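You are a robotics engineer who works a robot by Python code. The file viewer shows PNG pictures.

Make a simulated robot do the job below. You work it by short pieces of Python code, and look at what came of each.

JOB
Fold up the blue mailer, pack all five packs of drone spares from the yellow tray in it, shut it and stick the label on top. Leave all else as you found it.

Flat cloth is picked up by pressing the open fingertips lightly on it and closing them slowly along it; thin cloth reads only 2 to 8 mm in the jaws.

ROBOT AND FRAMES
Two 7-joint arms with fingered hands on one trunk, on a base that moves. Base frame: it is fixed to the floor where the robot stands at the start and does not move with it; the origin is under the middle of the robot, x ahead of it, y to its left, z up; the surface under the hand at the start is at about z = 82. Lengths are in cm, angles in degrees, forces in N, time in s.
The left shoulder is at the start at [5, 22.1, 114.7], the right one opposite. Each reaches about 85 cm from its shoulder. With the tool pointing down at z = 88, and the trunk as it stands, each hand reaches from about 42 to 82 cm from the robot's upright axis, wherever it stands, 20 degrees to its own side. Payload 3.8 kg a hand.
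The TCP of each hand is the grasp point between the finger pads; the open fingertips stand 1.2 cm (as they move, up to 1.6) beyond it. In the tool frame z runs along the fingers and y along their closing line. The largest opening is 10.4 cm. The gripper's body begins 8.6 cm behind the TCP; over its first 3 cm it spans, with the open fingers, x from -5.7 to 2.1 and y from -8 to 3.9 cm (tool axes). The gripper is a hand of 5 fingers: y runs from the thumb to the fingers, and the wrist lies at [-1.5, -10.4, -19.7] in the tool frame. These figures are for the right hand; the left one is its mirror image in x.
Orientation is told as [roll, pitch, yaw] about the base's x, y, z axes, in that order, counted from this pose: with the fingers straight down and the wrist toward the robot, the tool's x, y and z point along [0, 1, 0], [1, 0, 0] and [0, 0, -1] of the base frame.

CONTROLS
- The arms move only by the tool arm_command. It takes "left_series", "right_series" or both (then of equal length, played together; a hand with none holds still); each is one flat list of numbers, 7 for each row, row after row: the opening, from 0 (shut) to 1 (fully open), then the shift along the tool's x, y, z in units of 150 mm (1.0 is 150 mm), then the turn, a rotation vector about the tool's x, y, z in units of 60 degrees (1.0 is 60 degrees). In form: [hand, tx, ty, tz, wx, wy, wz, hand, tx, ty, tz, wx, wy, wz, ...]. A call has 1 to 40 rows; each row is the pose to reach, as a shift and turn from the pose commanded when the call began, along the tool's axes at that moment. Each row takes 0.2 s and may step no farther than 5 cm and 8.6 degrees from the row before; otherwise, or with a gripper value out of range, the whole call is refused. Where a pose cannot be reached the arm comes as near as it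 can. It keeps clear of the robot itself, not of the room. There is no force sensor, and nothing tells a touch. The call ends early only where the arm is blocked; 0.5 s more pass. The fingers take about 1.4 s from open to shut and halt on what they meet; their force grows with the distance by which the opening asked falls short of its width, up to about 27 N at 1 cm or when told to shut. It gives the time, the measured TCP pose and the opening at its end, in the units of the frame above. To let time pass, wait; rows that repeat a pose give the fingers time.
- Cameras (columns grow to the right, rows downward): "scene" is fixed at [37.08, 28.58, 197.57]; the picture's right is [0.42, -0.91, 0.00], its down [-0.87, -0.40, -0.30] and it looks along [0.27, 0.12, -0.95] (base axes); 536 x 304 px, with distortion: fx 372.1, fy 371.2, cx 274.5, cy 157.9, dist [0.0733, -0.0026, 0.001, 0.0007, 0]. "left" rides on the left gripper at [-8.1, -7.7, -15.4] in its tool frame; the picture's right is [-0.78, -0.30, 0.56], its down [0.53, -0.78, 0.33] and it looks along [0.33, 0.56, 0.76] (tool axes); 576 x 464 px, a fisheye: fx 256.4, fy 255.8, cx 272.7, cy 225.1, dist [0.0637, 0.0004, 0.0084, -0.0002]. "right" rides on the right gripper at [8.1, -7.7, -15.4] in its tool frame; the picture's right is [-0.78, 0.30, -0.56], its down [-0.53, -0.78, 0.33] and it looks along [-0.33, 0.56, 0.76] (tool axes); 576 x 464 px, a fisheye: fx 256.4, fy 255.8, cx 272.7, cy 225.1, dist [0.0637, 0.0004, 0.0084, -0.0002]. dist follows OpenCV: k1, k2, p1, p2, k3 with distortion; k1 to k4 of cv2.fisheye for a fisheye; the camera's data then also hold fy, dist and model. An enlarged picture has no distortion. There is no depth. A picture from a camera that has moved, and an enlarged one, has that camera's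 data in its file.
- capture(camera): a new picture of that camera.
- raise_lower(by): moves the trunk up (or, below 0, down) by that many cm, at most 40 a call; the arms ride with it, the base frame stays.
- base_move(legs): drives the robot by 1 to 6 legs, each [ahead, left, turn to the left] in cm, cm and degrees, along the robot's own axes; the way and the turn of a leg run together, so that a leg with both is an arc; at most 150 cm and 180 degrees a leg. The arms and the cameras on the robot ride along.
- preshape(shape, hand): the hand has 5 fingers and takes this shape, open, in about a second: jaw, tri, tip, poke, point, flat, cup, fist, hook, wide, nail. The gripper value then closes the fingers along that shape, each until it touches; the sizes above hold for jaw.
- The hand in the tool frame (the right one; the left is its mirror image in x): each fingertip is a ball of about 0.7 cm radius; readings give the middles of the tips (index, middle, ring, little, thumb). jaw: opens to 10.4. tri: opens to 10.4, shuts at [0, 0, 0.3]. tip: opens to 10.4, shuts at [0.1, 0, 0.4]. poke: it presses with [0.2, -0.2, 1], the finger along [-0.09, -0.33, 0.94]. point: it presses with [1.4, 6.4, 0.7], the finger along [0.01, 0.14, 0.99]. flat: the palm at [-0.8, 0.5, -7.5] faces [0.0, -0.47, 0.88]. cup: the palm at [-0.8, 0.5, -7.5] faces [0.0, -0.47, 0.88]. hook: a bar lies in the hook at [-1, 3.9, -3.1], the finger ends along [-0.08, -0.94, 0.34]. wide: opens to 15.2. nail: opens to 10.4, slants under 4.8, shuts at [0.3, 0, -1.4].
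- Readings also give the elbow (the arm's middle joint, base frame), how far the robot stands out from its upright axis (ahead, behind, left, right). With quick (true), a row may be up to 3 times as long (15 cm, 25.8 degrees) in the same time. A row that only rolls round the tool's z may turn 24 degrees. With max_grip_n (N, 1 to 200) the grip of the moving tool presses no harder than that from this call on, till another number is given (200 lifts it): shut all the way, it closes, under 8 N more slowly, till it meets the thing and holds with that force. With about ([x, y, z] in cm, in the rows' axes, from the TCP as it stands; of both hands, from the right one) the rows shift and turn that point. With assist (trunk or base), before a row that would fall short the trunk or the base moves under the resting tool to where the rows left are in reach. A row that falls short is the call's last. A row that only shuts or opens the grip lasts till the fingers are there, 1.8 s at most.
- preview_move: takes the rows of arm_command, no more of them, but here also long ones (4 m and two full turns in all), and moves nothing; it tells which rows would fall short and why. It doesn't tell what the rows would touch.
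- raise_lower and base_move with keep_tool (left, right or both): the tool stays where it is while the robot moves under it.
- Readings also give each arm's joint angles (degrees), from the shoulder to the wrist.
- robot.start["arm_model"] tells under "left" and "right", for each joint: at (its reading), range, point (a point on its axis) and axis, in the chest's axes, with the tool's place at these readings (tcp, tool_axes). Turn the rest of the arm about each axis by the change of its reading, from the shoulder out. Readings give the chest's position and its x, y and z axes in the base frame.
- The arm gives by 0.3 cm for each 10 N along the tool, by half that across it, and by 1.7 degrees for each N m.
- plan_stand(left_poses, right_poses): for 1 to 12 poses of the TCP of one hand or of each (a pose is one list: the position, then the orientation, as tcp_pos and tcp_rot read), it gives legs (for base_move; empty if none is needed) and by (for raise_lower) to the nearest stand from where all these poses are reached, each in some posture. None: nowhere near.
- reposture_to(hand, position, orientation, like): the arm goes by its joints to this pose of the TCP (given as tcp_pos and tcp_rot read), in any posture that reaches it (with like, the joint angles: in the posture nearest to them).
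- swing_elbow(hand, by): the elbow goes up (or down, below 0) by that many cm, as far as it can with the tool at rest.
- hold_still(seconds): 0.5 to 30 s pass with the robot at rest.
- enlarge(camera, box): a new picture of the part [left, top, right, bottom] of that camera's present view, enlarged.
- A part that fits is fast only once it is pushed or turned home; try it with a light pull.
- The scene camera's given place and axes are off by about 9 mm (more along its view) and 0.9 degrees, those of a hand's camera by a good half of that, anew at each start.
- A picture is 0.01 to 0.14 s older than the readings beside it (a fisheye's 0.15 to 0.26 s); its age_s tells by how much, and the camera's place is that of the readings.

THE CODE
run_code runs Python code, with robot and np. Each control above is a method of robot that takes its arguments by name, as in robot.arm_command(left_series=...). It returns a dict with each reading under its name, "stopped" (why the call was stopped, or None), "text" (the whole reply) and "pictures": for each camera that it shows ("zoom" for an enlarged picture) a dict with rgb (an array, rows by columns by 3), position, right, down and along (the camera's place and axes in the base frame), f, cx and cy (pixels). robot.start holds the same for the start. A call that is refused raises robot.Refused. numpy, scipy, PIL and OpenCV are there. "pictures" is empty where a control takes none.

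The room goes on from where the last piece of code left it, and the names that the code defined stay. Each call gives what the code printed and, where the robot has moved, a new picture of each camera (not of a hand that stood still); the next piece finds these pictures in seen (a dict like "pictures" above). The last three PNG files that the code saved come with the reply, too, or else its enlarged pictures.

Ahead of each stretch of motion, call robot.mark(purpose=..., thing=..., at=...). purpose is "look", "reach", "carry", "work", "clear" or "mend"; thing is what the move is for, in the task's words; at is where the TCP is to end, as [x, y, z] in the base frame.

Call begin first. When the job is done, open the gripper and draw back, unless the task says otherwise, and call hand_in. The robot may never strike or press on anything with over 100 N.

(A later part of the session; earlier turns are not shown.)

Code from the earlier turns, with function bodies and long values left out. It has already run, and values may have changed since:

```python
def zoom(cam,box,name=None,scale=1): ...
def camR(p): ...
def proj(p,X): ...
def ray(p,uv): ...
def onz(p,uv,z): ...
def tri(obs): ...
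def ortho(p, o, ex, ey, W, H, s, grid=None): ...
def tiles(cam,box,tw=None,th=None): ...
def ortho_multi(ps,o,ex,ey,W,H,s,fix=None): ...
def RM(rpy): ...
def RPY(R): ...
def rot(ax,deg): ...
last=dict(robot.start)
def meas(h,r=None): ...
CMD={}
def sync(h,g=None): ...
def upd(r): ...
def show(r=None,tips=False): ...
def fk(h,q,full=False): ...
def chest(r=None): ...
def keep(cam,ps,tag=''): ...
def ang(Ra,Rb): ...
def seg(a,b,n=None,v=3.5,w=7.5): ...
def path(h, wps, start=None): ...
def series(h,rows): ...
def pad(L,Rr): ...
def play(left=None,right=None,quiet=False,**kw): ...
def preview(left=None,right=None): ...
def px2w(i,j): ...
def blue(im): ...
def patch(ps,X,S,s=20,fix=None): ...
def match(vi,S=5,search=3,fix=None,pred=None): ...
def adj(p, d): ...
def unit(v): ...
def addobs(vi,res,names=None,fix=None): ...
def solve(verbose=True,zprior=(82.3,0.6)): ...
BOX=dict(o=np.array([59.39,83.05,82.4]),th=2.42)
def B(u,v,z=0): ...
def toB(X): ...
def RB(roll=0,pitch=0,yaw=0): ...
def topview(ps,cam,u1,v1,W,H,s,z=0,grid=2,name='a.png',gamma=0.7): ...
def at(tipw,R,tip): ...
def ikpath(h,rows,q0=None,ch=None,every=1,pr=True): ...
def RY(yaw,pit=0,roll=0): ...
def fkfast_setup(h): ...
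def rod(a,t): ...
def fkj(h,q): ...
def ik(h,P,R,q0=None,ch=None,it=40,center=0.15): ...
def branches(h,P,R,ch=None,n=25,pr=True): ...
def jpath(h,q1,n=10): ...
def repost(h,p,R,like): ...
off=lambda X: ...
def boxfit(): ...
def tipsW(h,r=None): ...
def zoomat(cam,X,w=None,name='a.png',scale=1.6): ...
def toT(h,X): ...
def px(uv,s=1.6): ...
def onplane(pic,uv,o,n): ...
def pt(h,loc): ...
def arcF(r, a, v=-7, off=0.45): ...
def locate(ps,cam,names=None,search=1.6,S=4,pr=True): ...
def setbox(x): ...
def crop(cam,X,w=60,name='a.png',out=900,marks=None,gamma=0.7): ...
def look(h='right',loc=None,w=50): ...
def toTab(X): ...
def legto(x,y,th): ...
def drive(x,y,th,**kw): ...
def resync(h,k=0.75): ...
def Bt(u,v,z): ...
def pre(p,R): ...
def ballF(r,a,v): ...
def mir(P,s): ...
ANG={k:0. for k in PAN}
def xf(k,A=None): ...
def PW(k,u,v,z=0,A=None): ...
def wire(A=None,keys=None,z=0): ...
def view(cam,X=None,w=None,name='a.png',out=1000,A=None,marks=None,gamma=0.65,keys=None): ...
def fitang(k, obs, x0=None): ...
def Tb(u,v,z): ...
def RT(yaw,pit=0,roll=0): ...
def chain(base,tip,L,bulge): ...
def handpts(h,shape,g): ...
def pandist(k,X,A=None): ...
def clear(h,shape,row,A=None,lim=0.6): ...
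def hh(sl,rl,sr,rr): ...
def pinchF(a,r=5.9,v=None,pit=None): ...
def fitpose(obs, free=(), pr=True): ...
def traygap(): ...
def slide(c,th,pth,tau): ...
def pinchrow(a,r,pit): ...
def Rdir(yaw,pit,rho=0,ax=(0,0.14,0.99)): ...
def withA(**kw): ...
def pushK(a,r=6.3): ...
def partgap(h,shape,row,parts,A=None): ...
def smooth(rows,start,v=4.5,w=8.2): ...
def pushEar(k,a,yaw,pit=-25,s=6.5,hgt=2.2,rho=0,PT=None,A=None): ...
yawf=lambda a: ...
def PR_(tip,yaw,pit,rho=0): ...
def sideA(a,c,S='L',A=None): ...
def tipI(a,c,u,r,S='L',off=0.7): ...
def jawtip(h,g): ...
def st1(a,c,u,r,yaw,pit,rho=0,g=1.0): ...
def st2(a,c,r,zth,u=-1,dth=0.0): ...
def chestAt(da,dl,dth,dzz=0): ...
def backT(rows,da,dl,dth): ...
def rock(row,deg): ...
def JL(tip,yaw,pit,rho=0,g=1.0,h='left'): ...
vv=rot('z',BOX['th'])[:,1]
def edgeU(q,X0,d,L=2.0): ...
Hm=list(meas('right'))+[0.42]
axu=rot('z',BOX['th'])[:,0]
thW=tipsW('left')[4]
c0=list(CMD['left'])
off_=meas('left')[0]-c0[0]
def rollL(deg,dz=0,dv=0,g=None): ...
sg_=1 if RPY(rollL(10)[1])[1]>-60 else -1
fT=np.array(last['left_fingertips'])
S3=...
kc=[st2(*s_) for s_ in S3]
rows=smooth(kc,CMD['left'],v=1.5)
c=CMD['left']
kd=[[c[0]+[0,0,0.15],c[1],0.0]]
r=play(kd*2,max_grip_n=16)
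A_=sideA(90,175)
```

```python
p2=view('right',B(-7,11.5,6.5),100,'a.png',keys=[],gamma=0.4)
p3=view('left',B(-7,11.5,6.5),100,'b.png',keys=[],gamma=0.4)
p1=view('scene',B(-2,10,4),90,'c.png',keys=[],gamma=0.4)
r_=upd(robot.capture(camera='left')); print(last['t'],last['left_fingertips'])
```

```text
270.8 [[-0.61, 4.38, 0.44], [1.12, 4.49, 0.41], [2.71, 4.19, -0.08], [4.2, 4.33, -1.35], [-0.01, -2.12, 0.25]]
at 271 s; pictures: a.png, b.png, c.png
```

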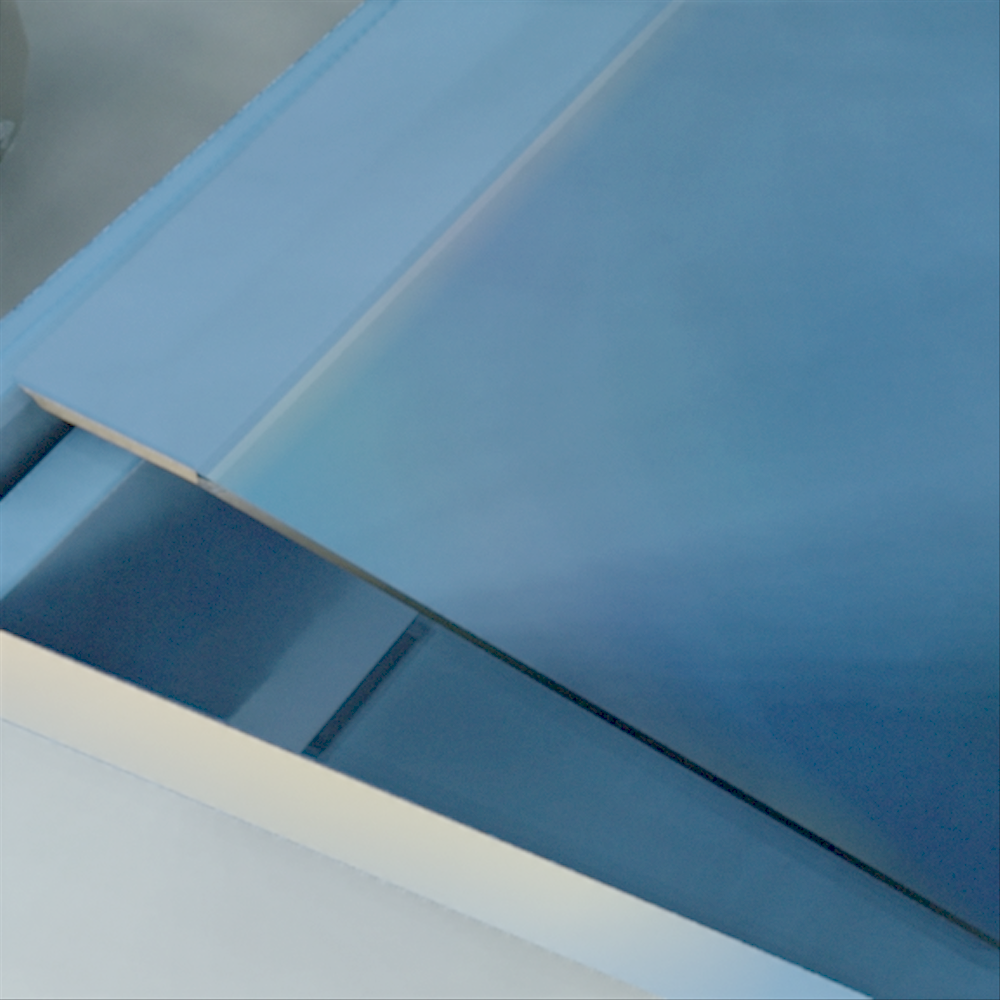

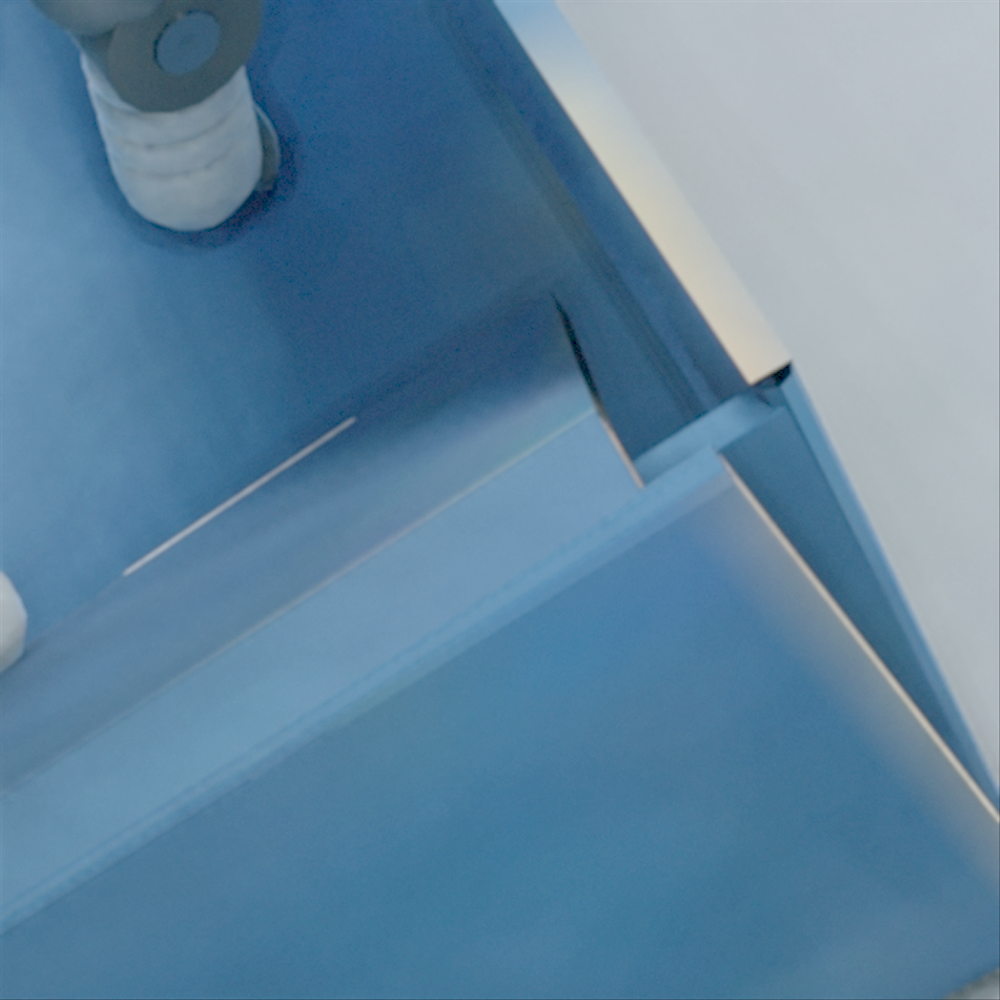

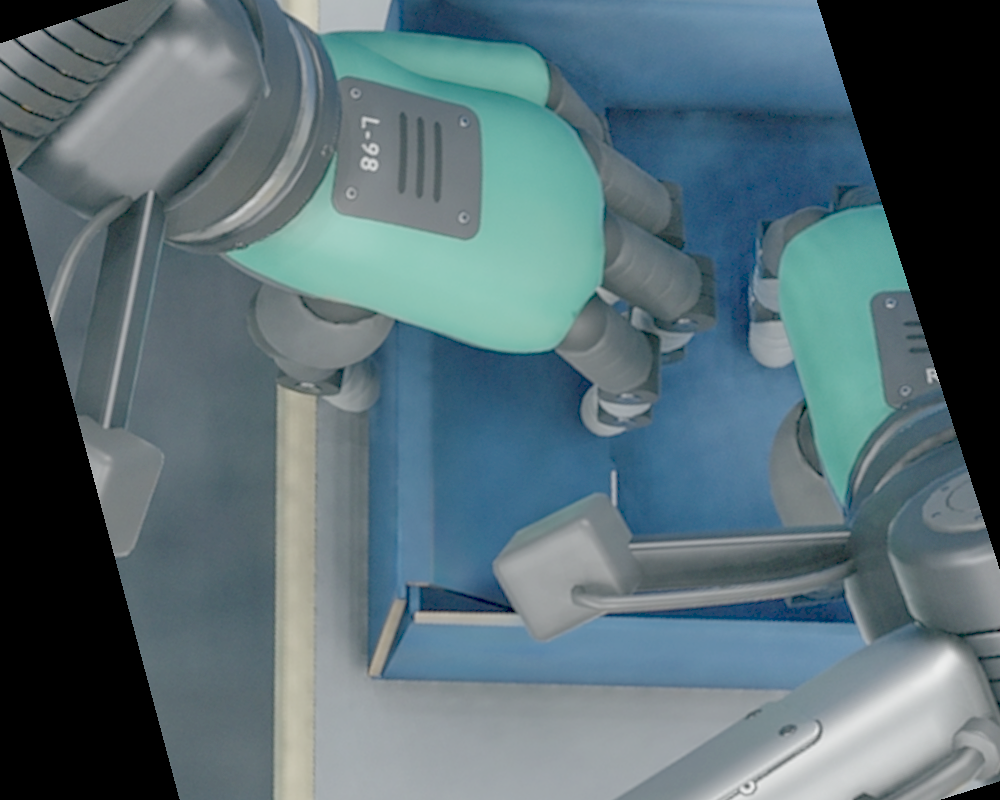

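```python
c=list(CMD['left']); vv=rot('z',BOX['th'])[:,1]
rows=[[c[0]+dv*vv+[0,0,dz_],c[1],0.0] for dv,dz_ in ((0.9,-0.3),(1.8,-0.55),(2.7,-0.7),(3.4,-0.8),(4.0,-0.8),(4.5,-0.8))]
r=play(rows)
A_=sideA(90,180)
p1=view('scene',B(-2,10,4),90,'a.png',A=A_,gamma=0.45)
p2=view('right',B(-2,12,2),170,'b.png',keys=[],gamma=0.45)
p3=view('left',B(-5,12.5,4),170,'c.png',keys=[],gamma=0.45)
print(last['left_fingertips']);print(np.round(toB(tipsW('left')),2))
```

```text
t 272.5 stopped None
left [38.49 67.57 85.11] [-0.1 -3.4  9.1] w 4.81 jaw err [0.4  0.16 0.19] 0.7 q [50, 31, -60, 116, 18, -87, 59]
right [52.41 69.13 83.48] [ 0.1 -0.1 99.1] w 4.65 jaw err [-0.1   0.02  0.68] 0.2 q [79, 5, -66, 36, 95, -68, -64]
[[-0.59, 4.27, 0.44], [1.12, 4.28, 0.39], [2.71, 4.19, -0.08], [4.13, 4.21, -1.17], [-0.11, -0.71, -0.12]]
[[-1.7  11.51  2.58]
 [ 0.01 11.5   2.62]
 [ 1.61 11.62  3.09]
 [ 3.03 11.66  4.17]
 [-1.21 16.52  2.84]]
at 274 s; pictures: scene, left, a.png, b.png, c.png
```

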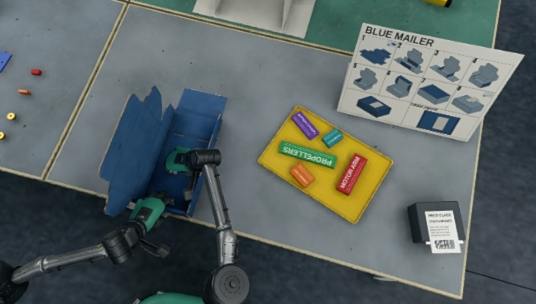

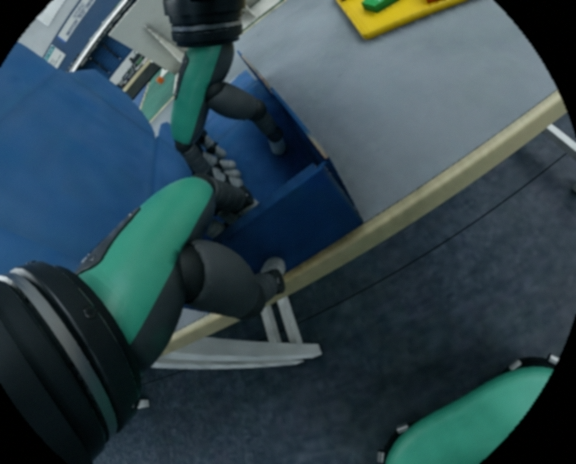

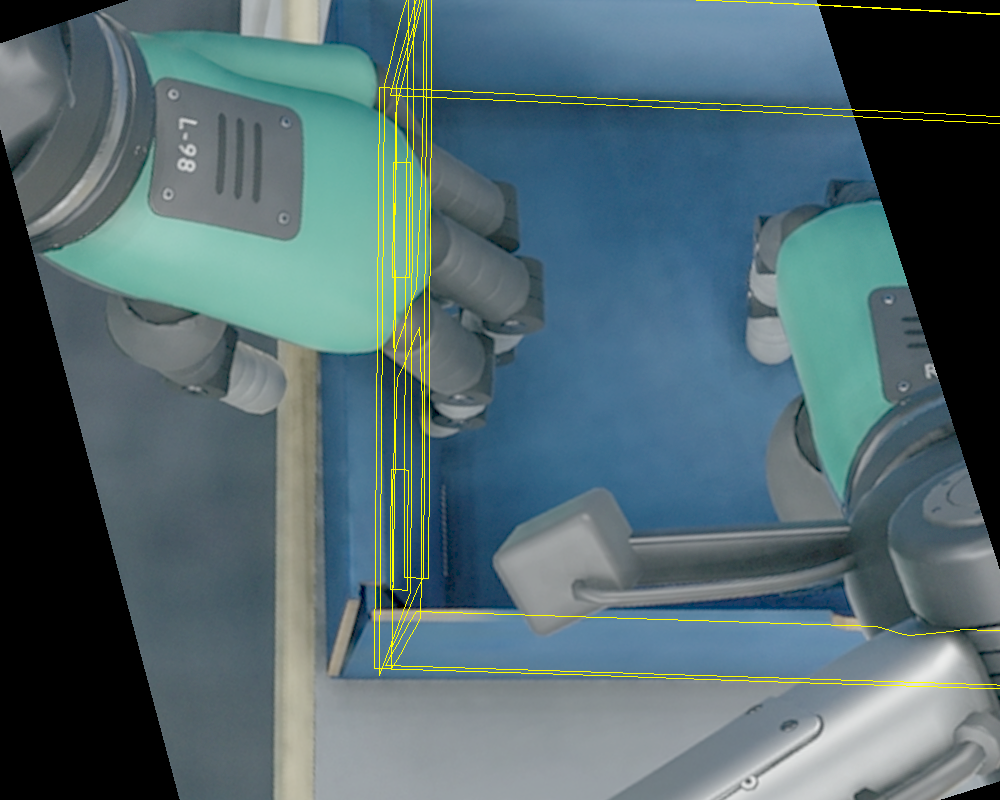

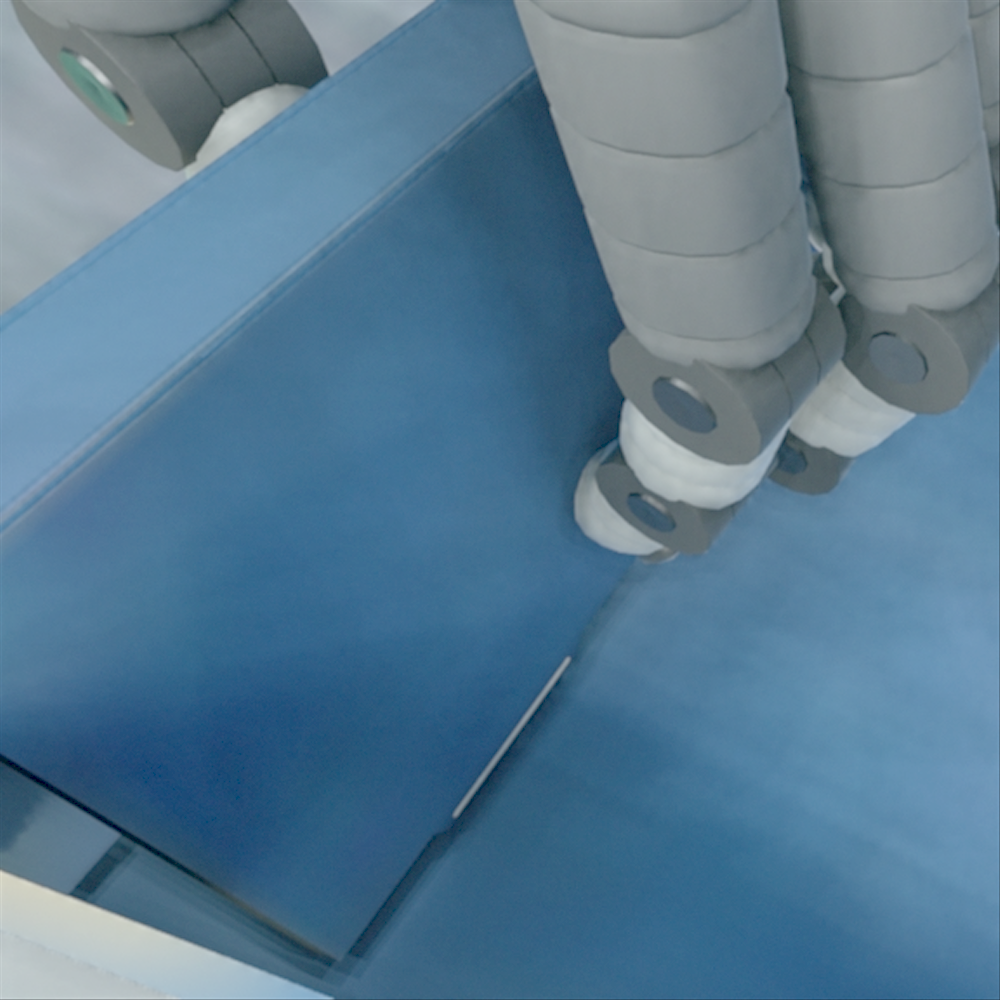

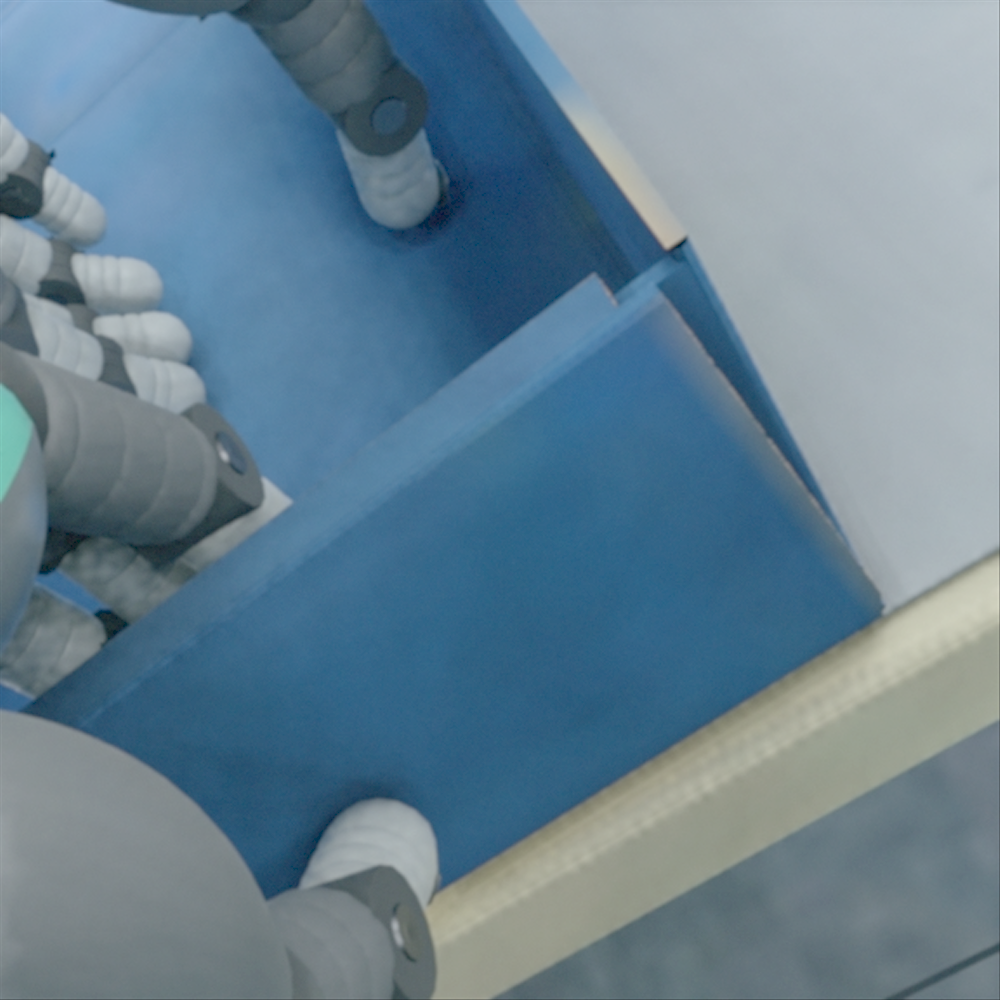

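```python
obs=[(p1,(333,675),'SL',(-8.3,12.8,-.14)),(p1,(354,600),'SL',(-8.3,20.65,-.14)),(p1,(374,616),'F',(-15.9,12.5,-.14)),(p1,(444,486),'IL',(-2.95,29.12,-.28)),(p1,(444,575),'IL',(-5.7,29.12,-.28)),(p1,(833,622),'F',(-15.9,1.08,-.14)),
(p2,(569,658),'IL',(-2.95,29.12,-.28)),(p2,(457,818),'IL',(-5.7,29.12,-.28)),(p2,(345,960),'IL',(-7.58,28.85,-.28)),
(p3,(660,290),'SL',(-8.3,20.65,-.28)),(p3,(884,612),'SL',(-8.3,12.8,-.28)),(p3,(596,274),'PL',(-7.88,21.25,-.28)),(p3,(617,303),'PL',(-7.88,20.65,-.28)),(p3,(683,240),'F',(-15.9,12.5,-.14))]
ANG.update(SL=87,PL=85,IL=78)
fitpose(obs,free=('SL','PL','IL','F'))
for a_,b_ in (((444,486),(569,658)),((444,575),(457,818))):
    X=tri([(p1,a_),(p2,b_)]); print(np.round(toB(X[0] if isinstance(X,tuple) else X),2), X[1] if isinstance(X,tuple) else '')
print(np.round(toB(PW('IL',-4,29.12,0)),2),np.round(toB(PW('IL',-4,29.12,-.28)),2),np.round(toB(PW('IL',-4,21.25,-.14)),2))
print(np.round(toB(tipsW('left')),2))
q2=view('right',B(-5.5,11,0.3),96,'a.png',keys=[],gamma=0.4)
q3=view('right',B(-7,12.5,7),96,'b.png',keys=[],gamma=0.4)
q1=view('scene',B(-2,10,4),90,'c.png',gamma=0.45)
```

```text
fit [ 0.64  1.91  3.51 88.07 92.28 70.45 84.67] res [-12.   4. -17.  -4. -13.   4. -16. -12. -10.  -0. -12. -14.   5.   1.  -5.  19.  -1.  16.  -4.   7.  -0.  -8. -13.  -1.  -9.   5.  -4. -15.] tab [ 13.44 -11.42   0.27] 93.09137881084393
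[-3.99  9.64  2.81] [np.float64(0.05622143835634991), np.float64(0.05622143835635947)]
[-5.93  9.68  1.63] [np.float64(0.15653988195479804), np.float64(0.15653988195479096)]
[-4.   10.01  0.22] [-4.    9.74  0.32] [-4.   12.46  7.7 ]
[[-1.74  9.73  2.58]
 [-0.04  9.61  2.62]
 [ 1.56  9.63  3.09]
 [ 2.98  9.59  4.17]
 [-0.95 14.69  2.84]]
at 274 s; pictures: a.png, b.png, c.png
```

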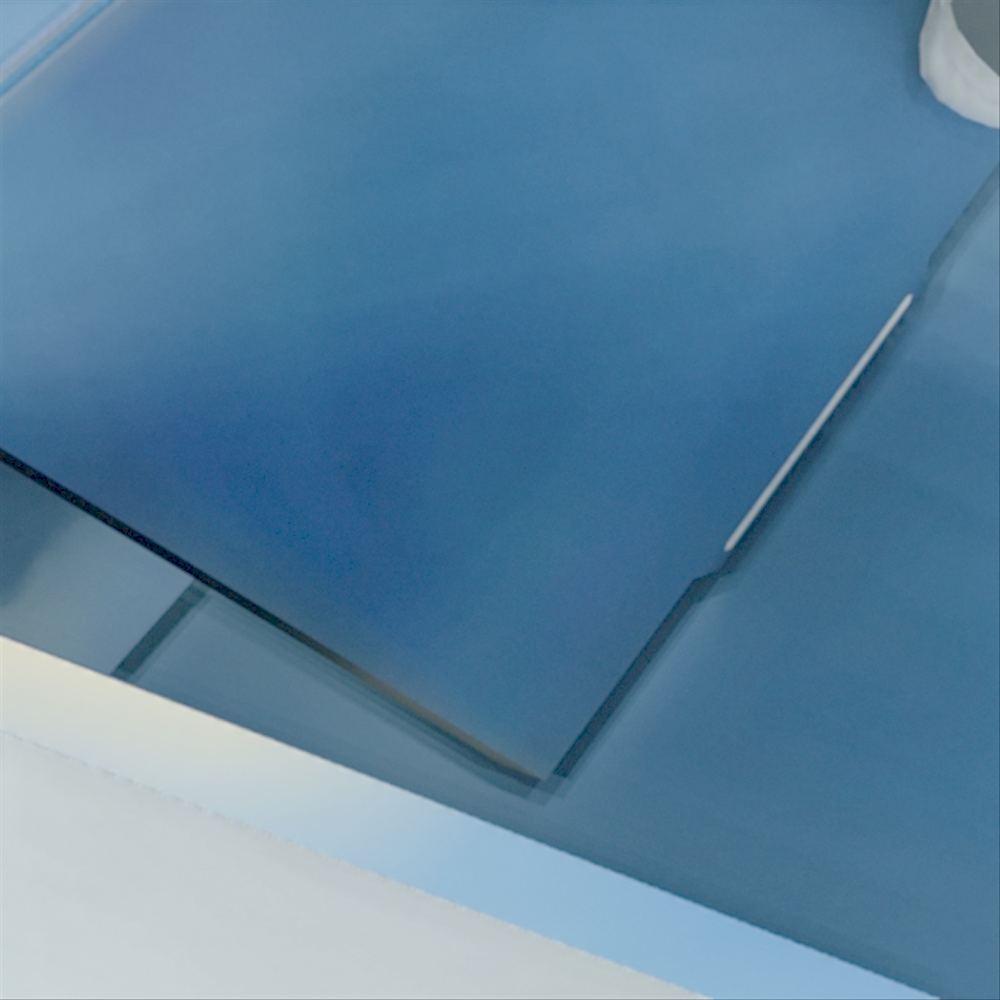

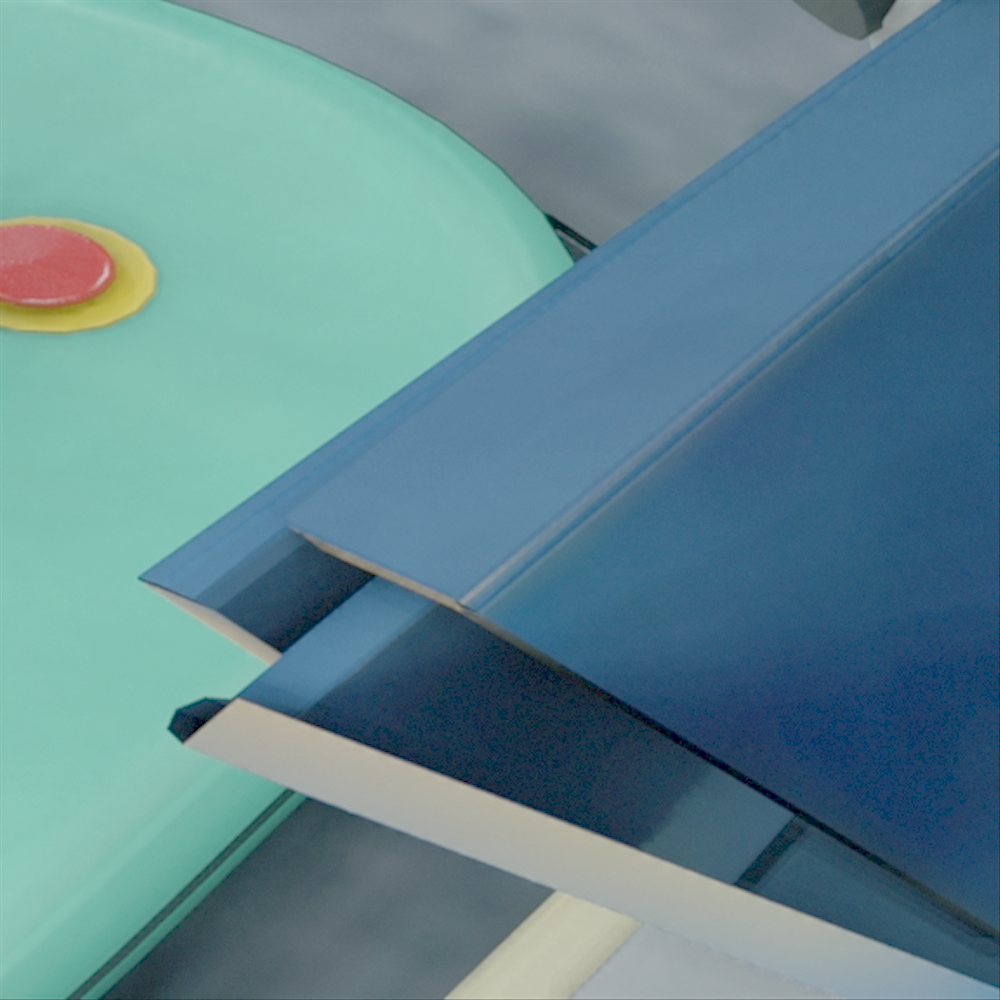

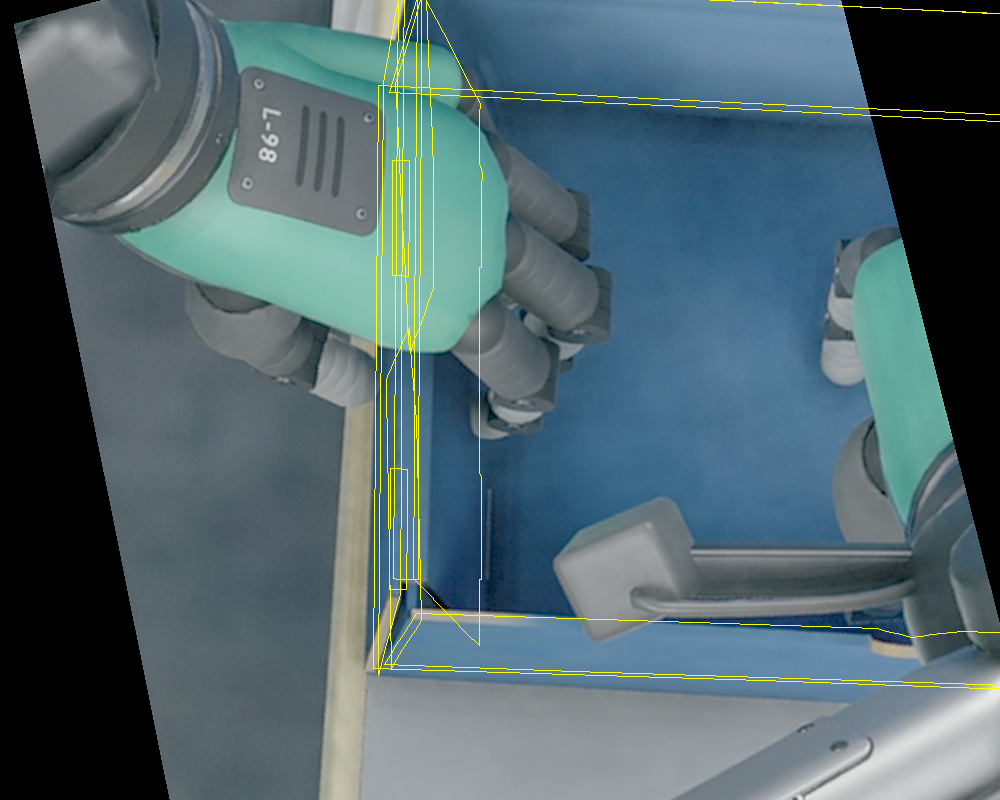

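```python
vv=rot('z',BOX['th'])[:,1]; c=list(CMD['left']); h=list(CMD['right'])
rr=[[h[0]-[0,0,0.3],h[1],h[2]],[h[0]-[0,0,0.55],h[1],h[2]]]
rows=[c,c]+[[c[0]+dv*vv+[0,0,dz_],c[1],0.0] for dv,dz_ in ((0.4,0.1),(0.8,0.2),(1.2,0.25))]
r=play(rows,rr,max_grip_n=200)
q1=view('scene',B(-2,10,4),90,'a.png',gamma=0.45)
q2=view('right',B(-3.5,11,2),150,'b.png',keys=[],gamma=0.4)
print(last['left_fingertips']);print(np.round(toB(tipsW('left')),2));print(last['right_fingertips'])
```

```text
t 275.6 stopped None
left [37.49 67.32 85.18] [ 0.  -3.3  9. ] w 3.51 jaw err [0.57 0.18 0.01] 0.6 q [50, 31, -60, 118, 18, -88, 60]
right [52.29 69.38 83.46] [ 0.2 -0.1 99.1] w 4.74 jaw err [-0.22  0.27  1.21] 0.2 q [80, 4, -66, 34, 95, -69, -65]
[[-0.63, 3.6, 0.49], [1.16, 3.48, 0.39], [2.74, 3.44, 0.0], [4.23, 3.81, -1.1], [-0.3, 0.76, -0.45]]
[[-1.77 11.43  2.55]
 [ 0.02 11.44  2.64]
 [ 1.6  11.4   3.03]
 [ 3.07 11.    4.15]
 [-1.26 14.29  3.32]]
[[0.53, 3.06, 0.4], [-1.14, 3.13, 0.42], [-2.81, 3.07, -0.04], [-4.32, 3.25, -1.17], [0.46, -3.24, 0.31]]
at 276 s; pictures: scene, left, a.png, b.png
```

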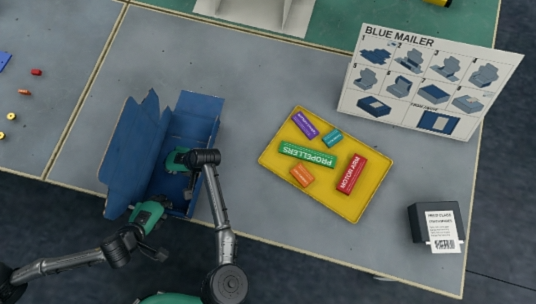

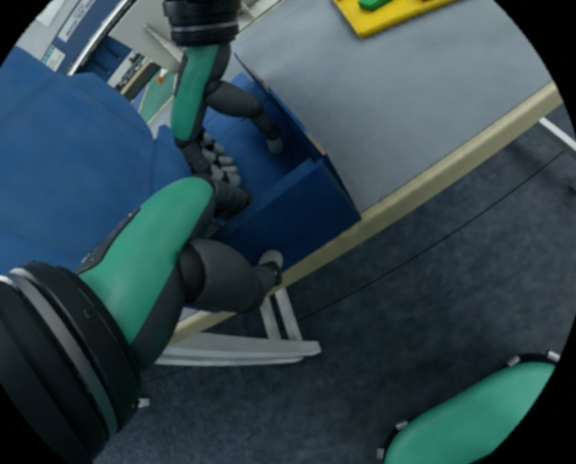

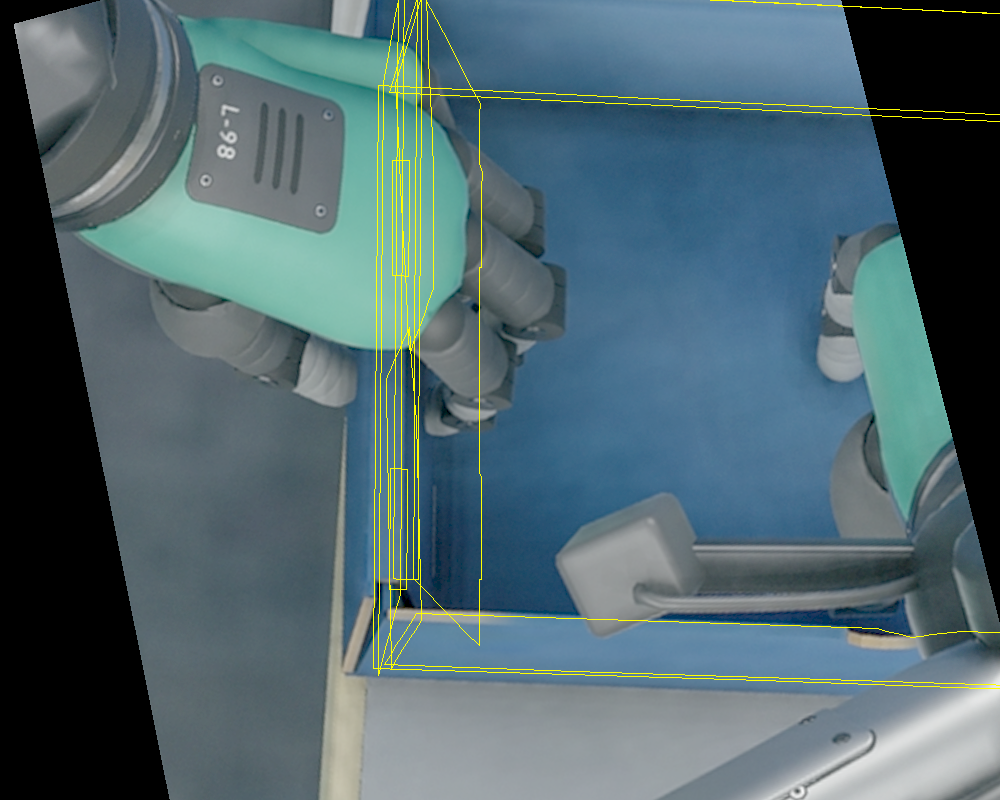

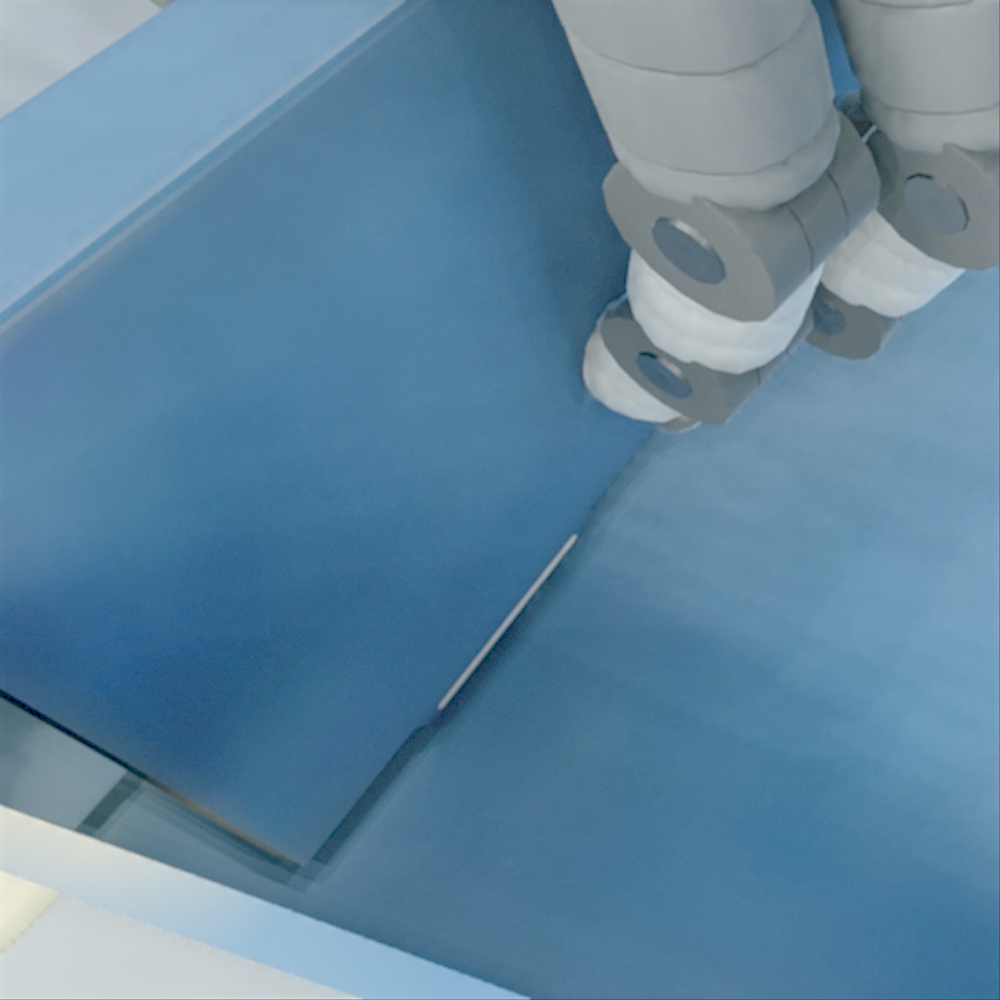

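```python
c=list(CMD['left'])
rows=[[c[0]+[0,0,dz_],c[1],0.0] for dz_ in (0.1,0.2,0.3,0.3)]
r=play(rows,[CMD['right']])
q1=view('scene',B(-2,10,4),90,'a.png',gamma=0.45,keys=[])
q2=view('right',B(-3.5,11,2),150,'b.png',keys=[],gamma=0.4)
print(last['left_fingertips']);print(np.round(toB(tipsW('left')),2));print(last['right_fingertips'])
```

```text
t 277.0 stopped None
left [37.22 67.46 85.2 ] [ 0.1 -2.6  8.7] w 2.98 jaw err [ 0.3   0.32 -0.27] 0.5 q [50, 31, -60, 118, 19, -89, 59]
right [52.57 69.41 83.47] [ 0.1 -0.5 99.1] w 4.69 jaw err [0.06 0.3  1.22] 0.5 q [79, 5, -66, 35, 95, -68, -65]
[[-0.55, 3.21, 0.4], [1.07, 3.09, 0.41], [2.84, 3.11, -0.06], [4.23, 3.99, -1.2], [-0.23, 0.84, -0.55]]
[[-1.49 12.05  2.6 ]
 [ 0.14 12.06  2.58]
 [ 1.9  11.94  3.06]
 [ 3.23 11.02  4.24]
 [-1.   14.44  3.44]]
[[0.59, 3.03, 0.44], [-1.16, 3.05, 0.43], [-2.81, 3.07, -0.04], [-4.32, 3.25, -1.17], [-0.22, -3.09, 0.25]]
at 277 s; pictures: scene, left, a.png, b.png
```

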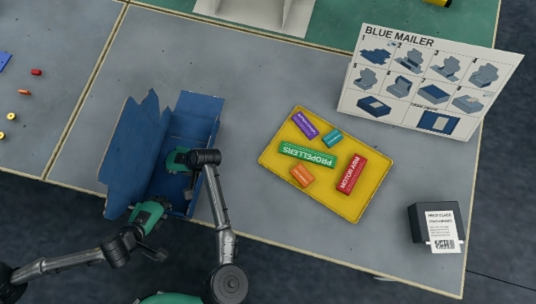

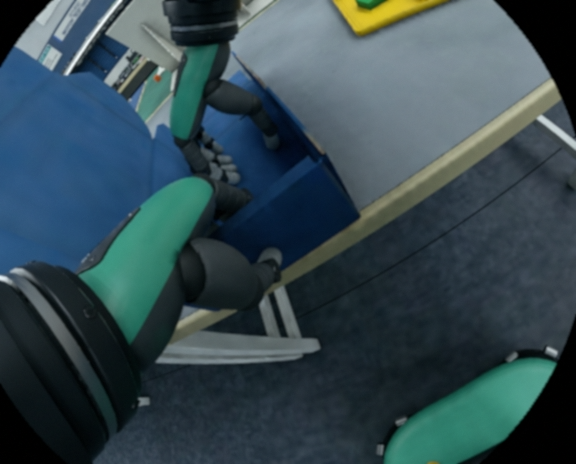

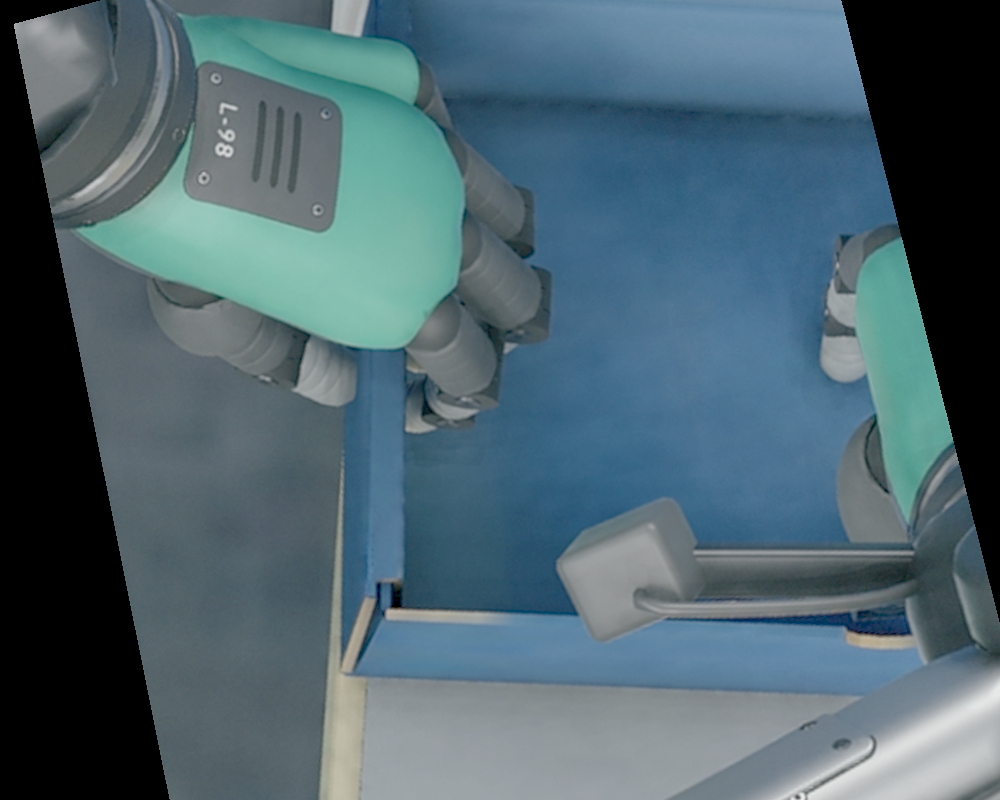

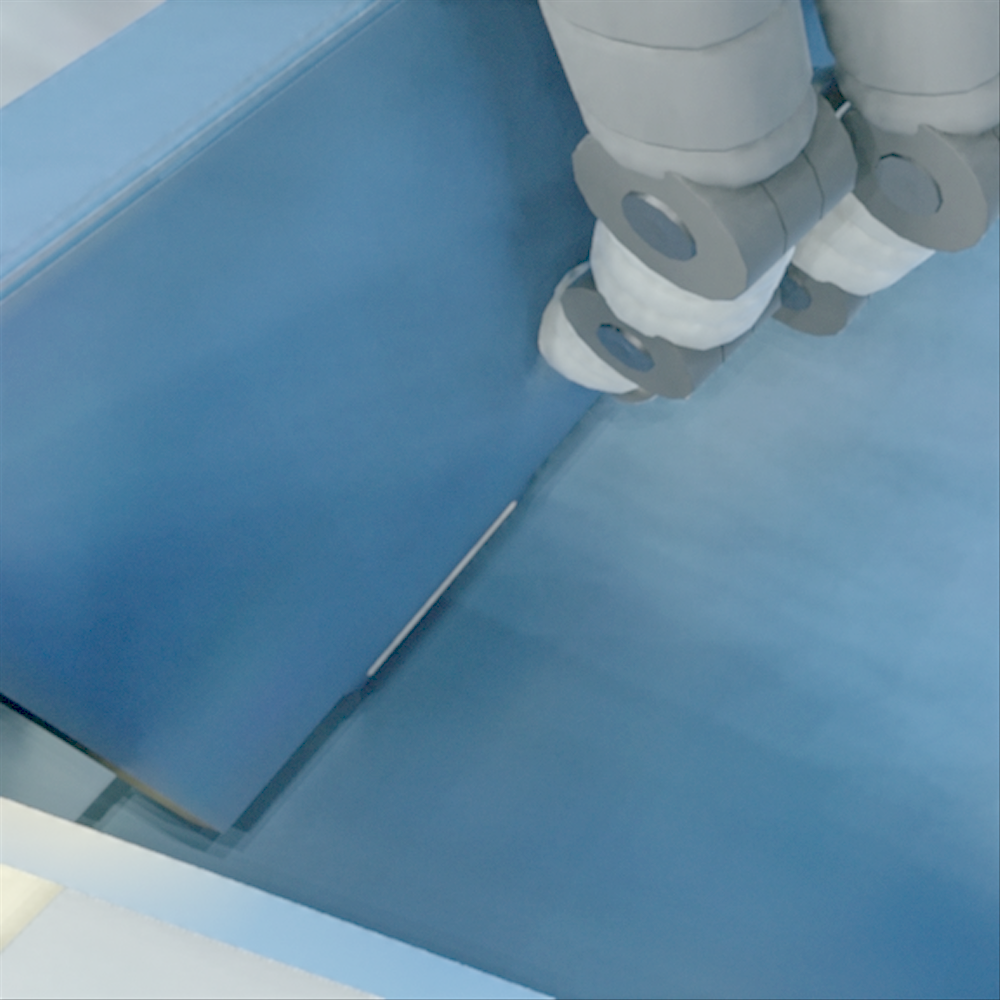

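```python
c=list(CMD['left'])
rows=[[c[0]+dv*vv,c[1],0.0] for dv in (0.2,0.4,0.5,0.5,0.5)]
r=play(rows,[CMD['right']])
q1=view('scene',B(-2,10,4),90,'a.png',gamma=0.45,keys=[])
q2=view('right',B(-3.5,12,2),150,'b.png',keys=[],gamma=0.4)
print(last['left_fingertips']);print(np.round(toB(tipsW('left')),2));print(last['right_fingertips'])
```

```text
t 278.6 stopped None
left [36.8  67.07 85.29] [ 0.  -2.6  8.8] w 2.43 jaw err [ 0.37  0.04 -0.18] 0.4 q [50, 31, -60, 119, 18, -89, 60]
right [52.5  69.22 83.46] [ 0.   0.1 98.8] w 4.57 jaw err [-0.01  0.11  1.21] 0.2 q [80, 4, -66, 35, 95, -68, -65]
[[-0.59, 2.83, 0.44], [1.14, 2.85, 0.39], [2.79, 2.86, 0.07], [4.23, 4.15, -1.18], [-0.34, 0.96, -0.51]]
[[-1.78 12.93  2.63]
 [-0.06 12.79  2.68]
 [ 1.59 12.69  3.  ]
 [ 2.94 11.36  4.31]
 [-1.41 14.82  3.49]]
[[0.58, 3.03, 0.41], [-1.16, 3.05, 0.43], [-2.81, 3.07, -0.04], [-4.32, 3.25, -1.17], [0.12, -3.04, 0.28]]
at 279 s; pictures: scene, left, a.png, b.png
```

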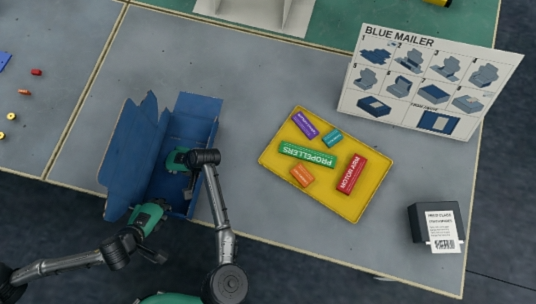

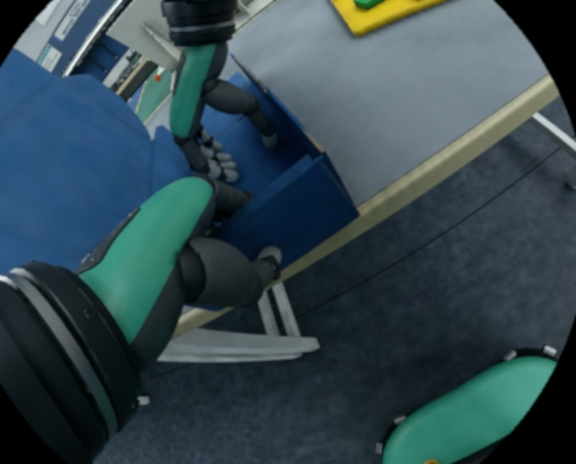

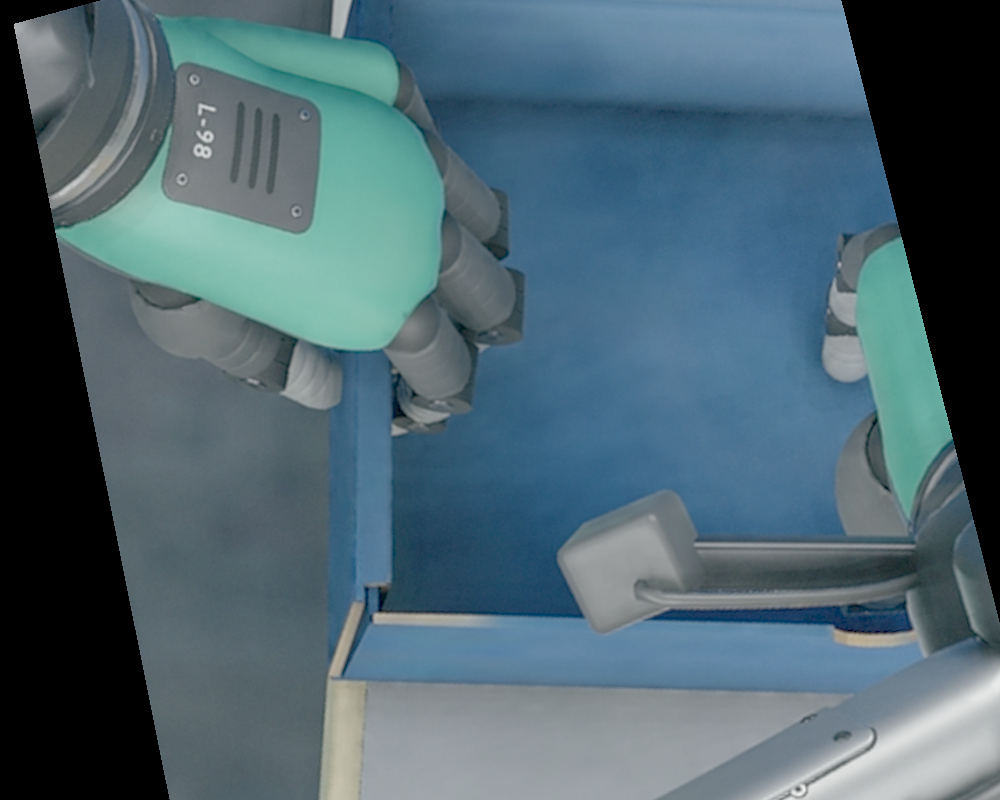

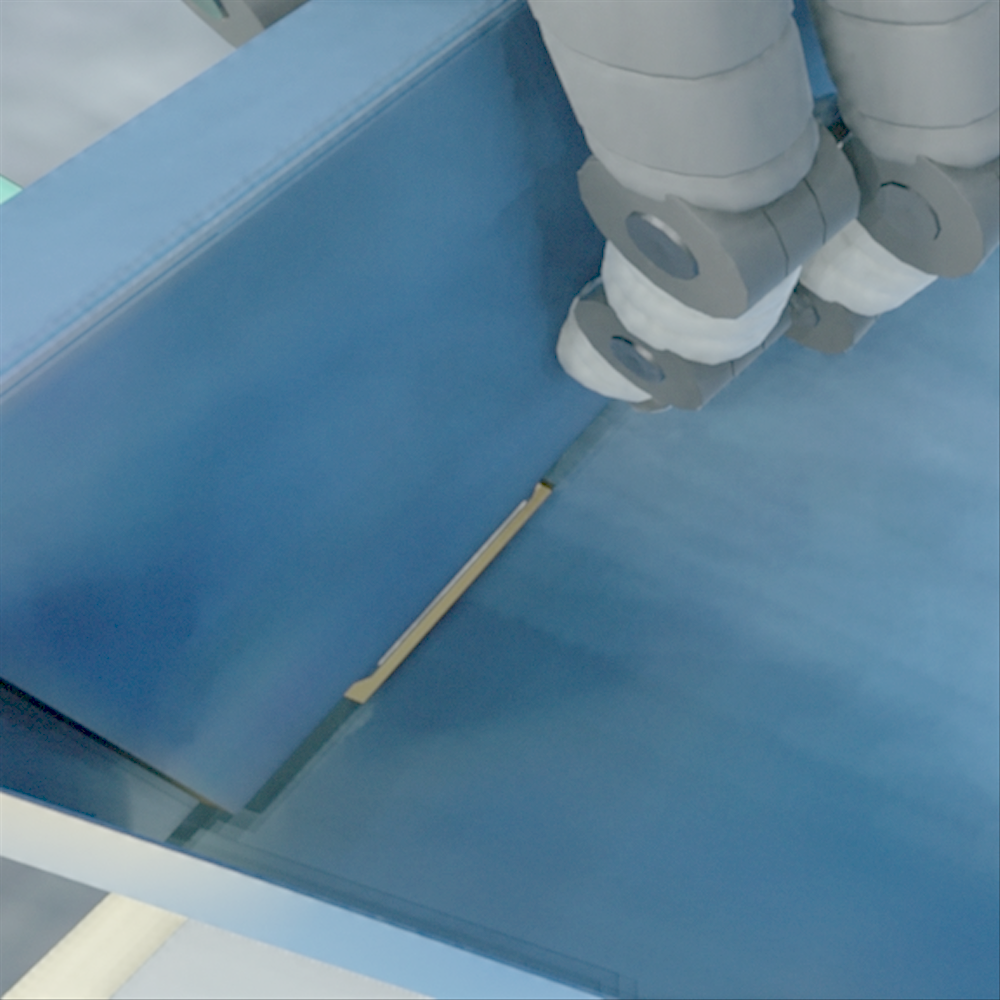

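```python
c=list(CMD['left'])
rows=[[c[0]+[0,0,dz_]-0.1*vv,c[1],0.0] for dz_ in (-0.4,-0.75,-0.75)]
r=play(rows,[CMD['right']])
q2=view('right',B(-4.5,13,0.5),96,'b.png',keys=[],gamma=0.4)
q3=view('right',B(-7,13.5,7.5),96,'c.png',keys=[],gamma=0.4)
print(last['left_fingertips']);print(np.round(toB(tipsW('left')),2))
```

```text
t 279.7 stopped None
left [36.76 67.14 85.11] [ 0.2 -3.5  8.8] w 2.43 jaw err [0.23 0.08 0.39] 0.8 q [49, 31, -60, 120, 18, -89, 60]
right [52.46 69.25 83.46] [-0.2 -0.7 98.9] w 4.67 jaw err [-0.05  0.14  1.21] 0.7 q [79, 5, -66, 35, 95, -68, -65]
[[-0.59, 2.83, 0.44], [1.14, 2.85, 0.39], [2.62, 2.71, 0.01], [4.23, 4.15, -1.18], [-0.34, 0.96, -0.51]]
[[-1.71 12.95  2.49]
 [ 0.02 12.81  2.55]
 [ 1.51 12.88  2.93]
 [ 3.02 11.41  4.21]
 [-1.33 14.85  3.33]]
at 280 s; pictures: scene, b.png, c.png
```

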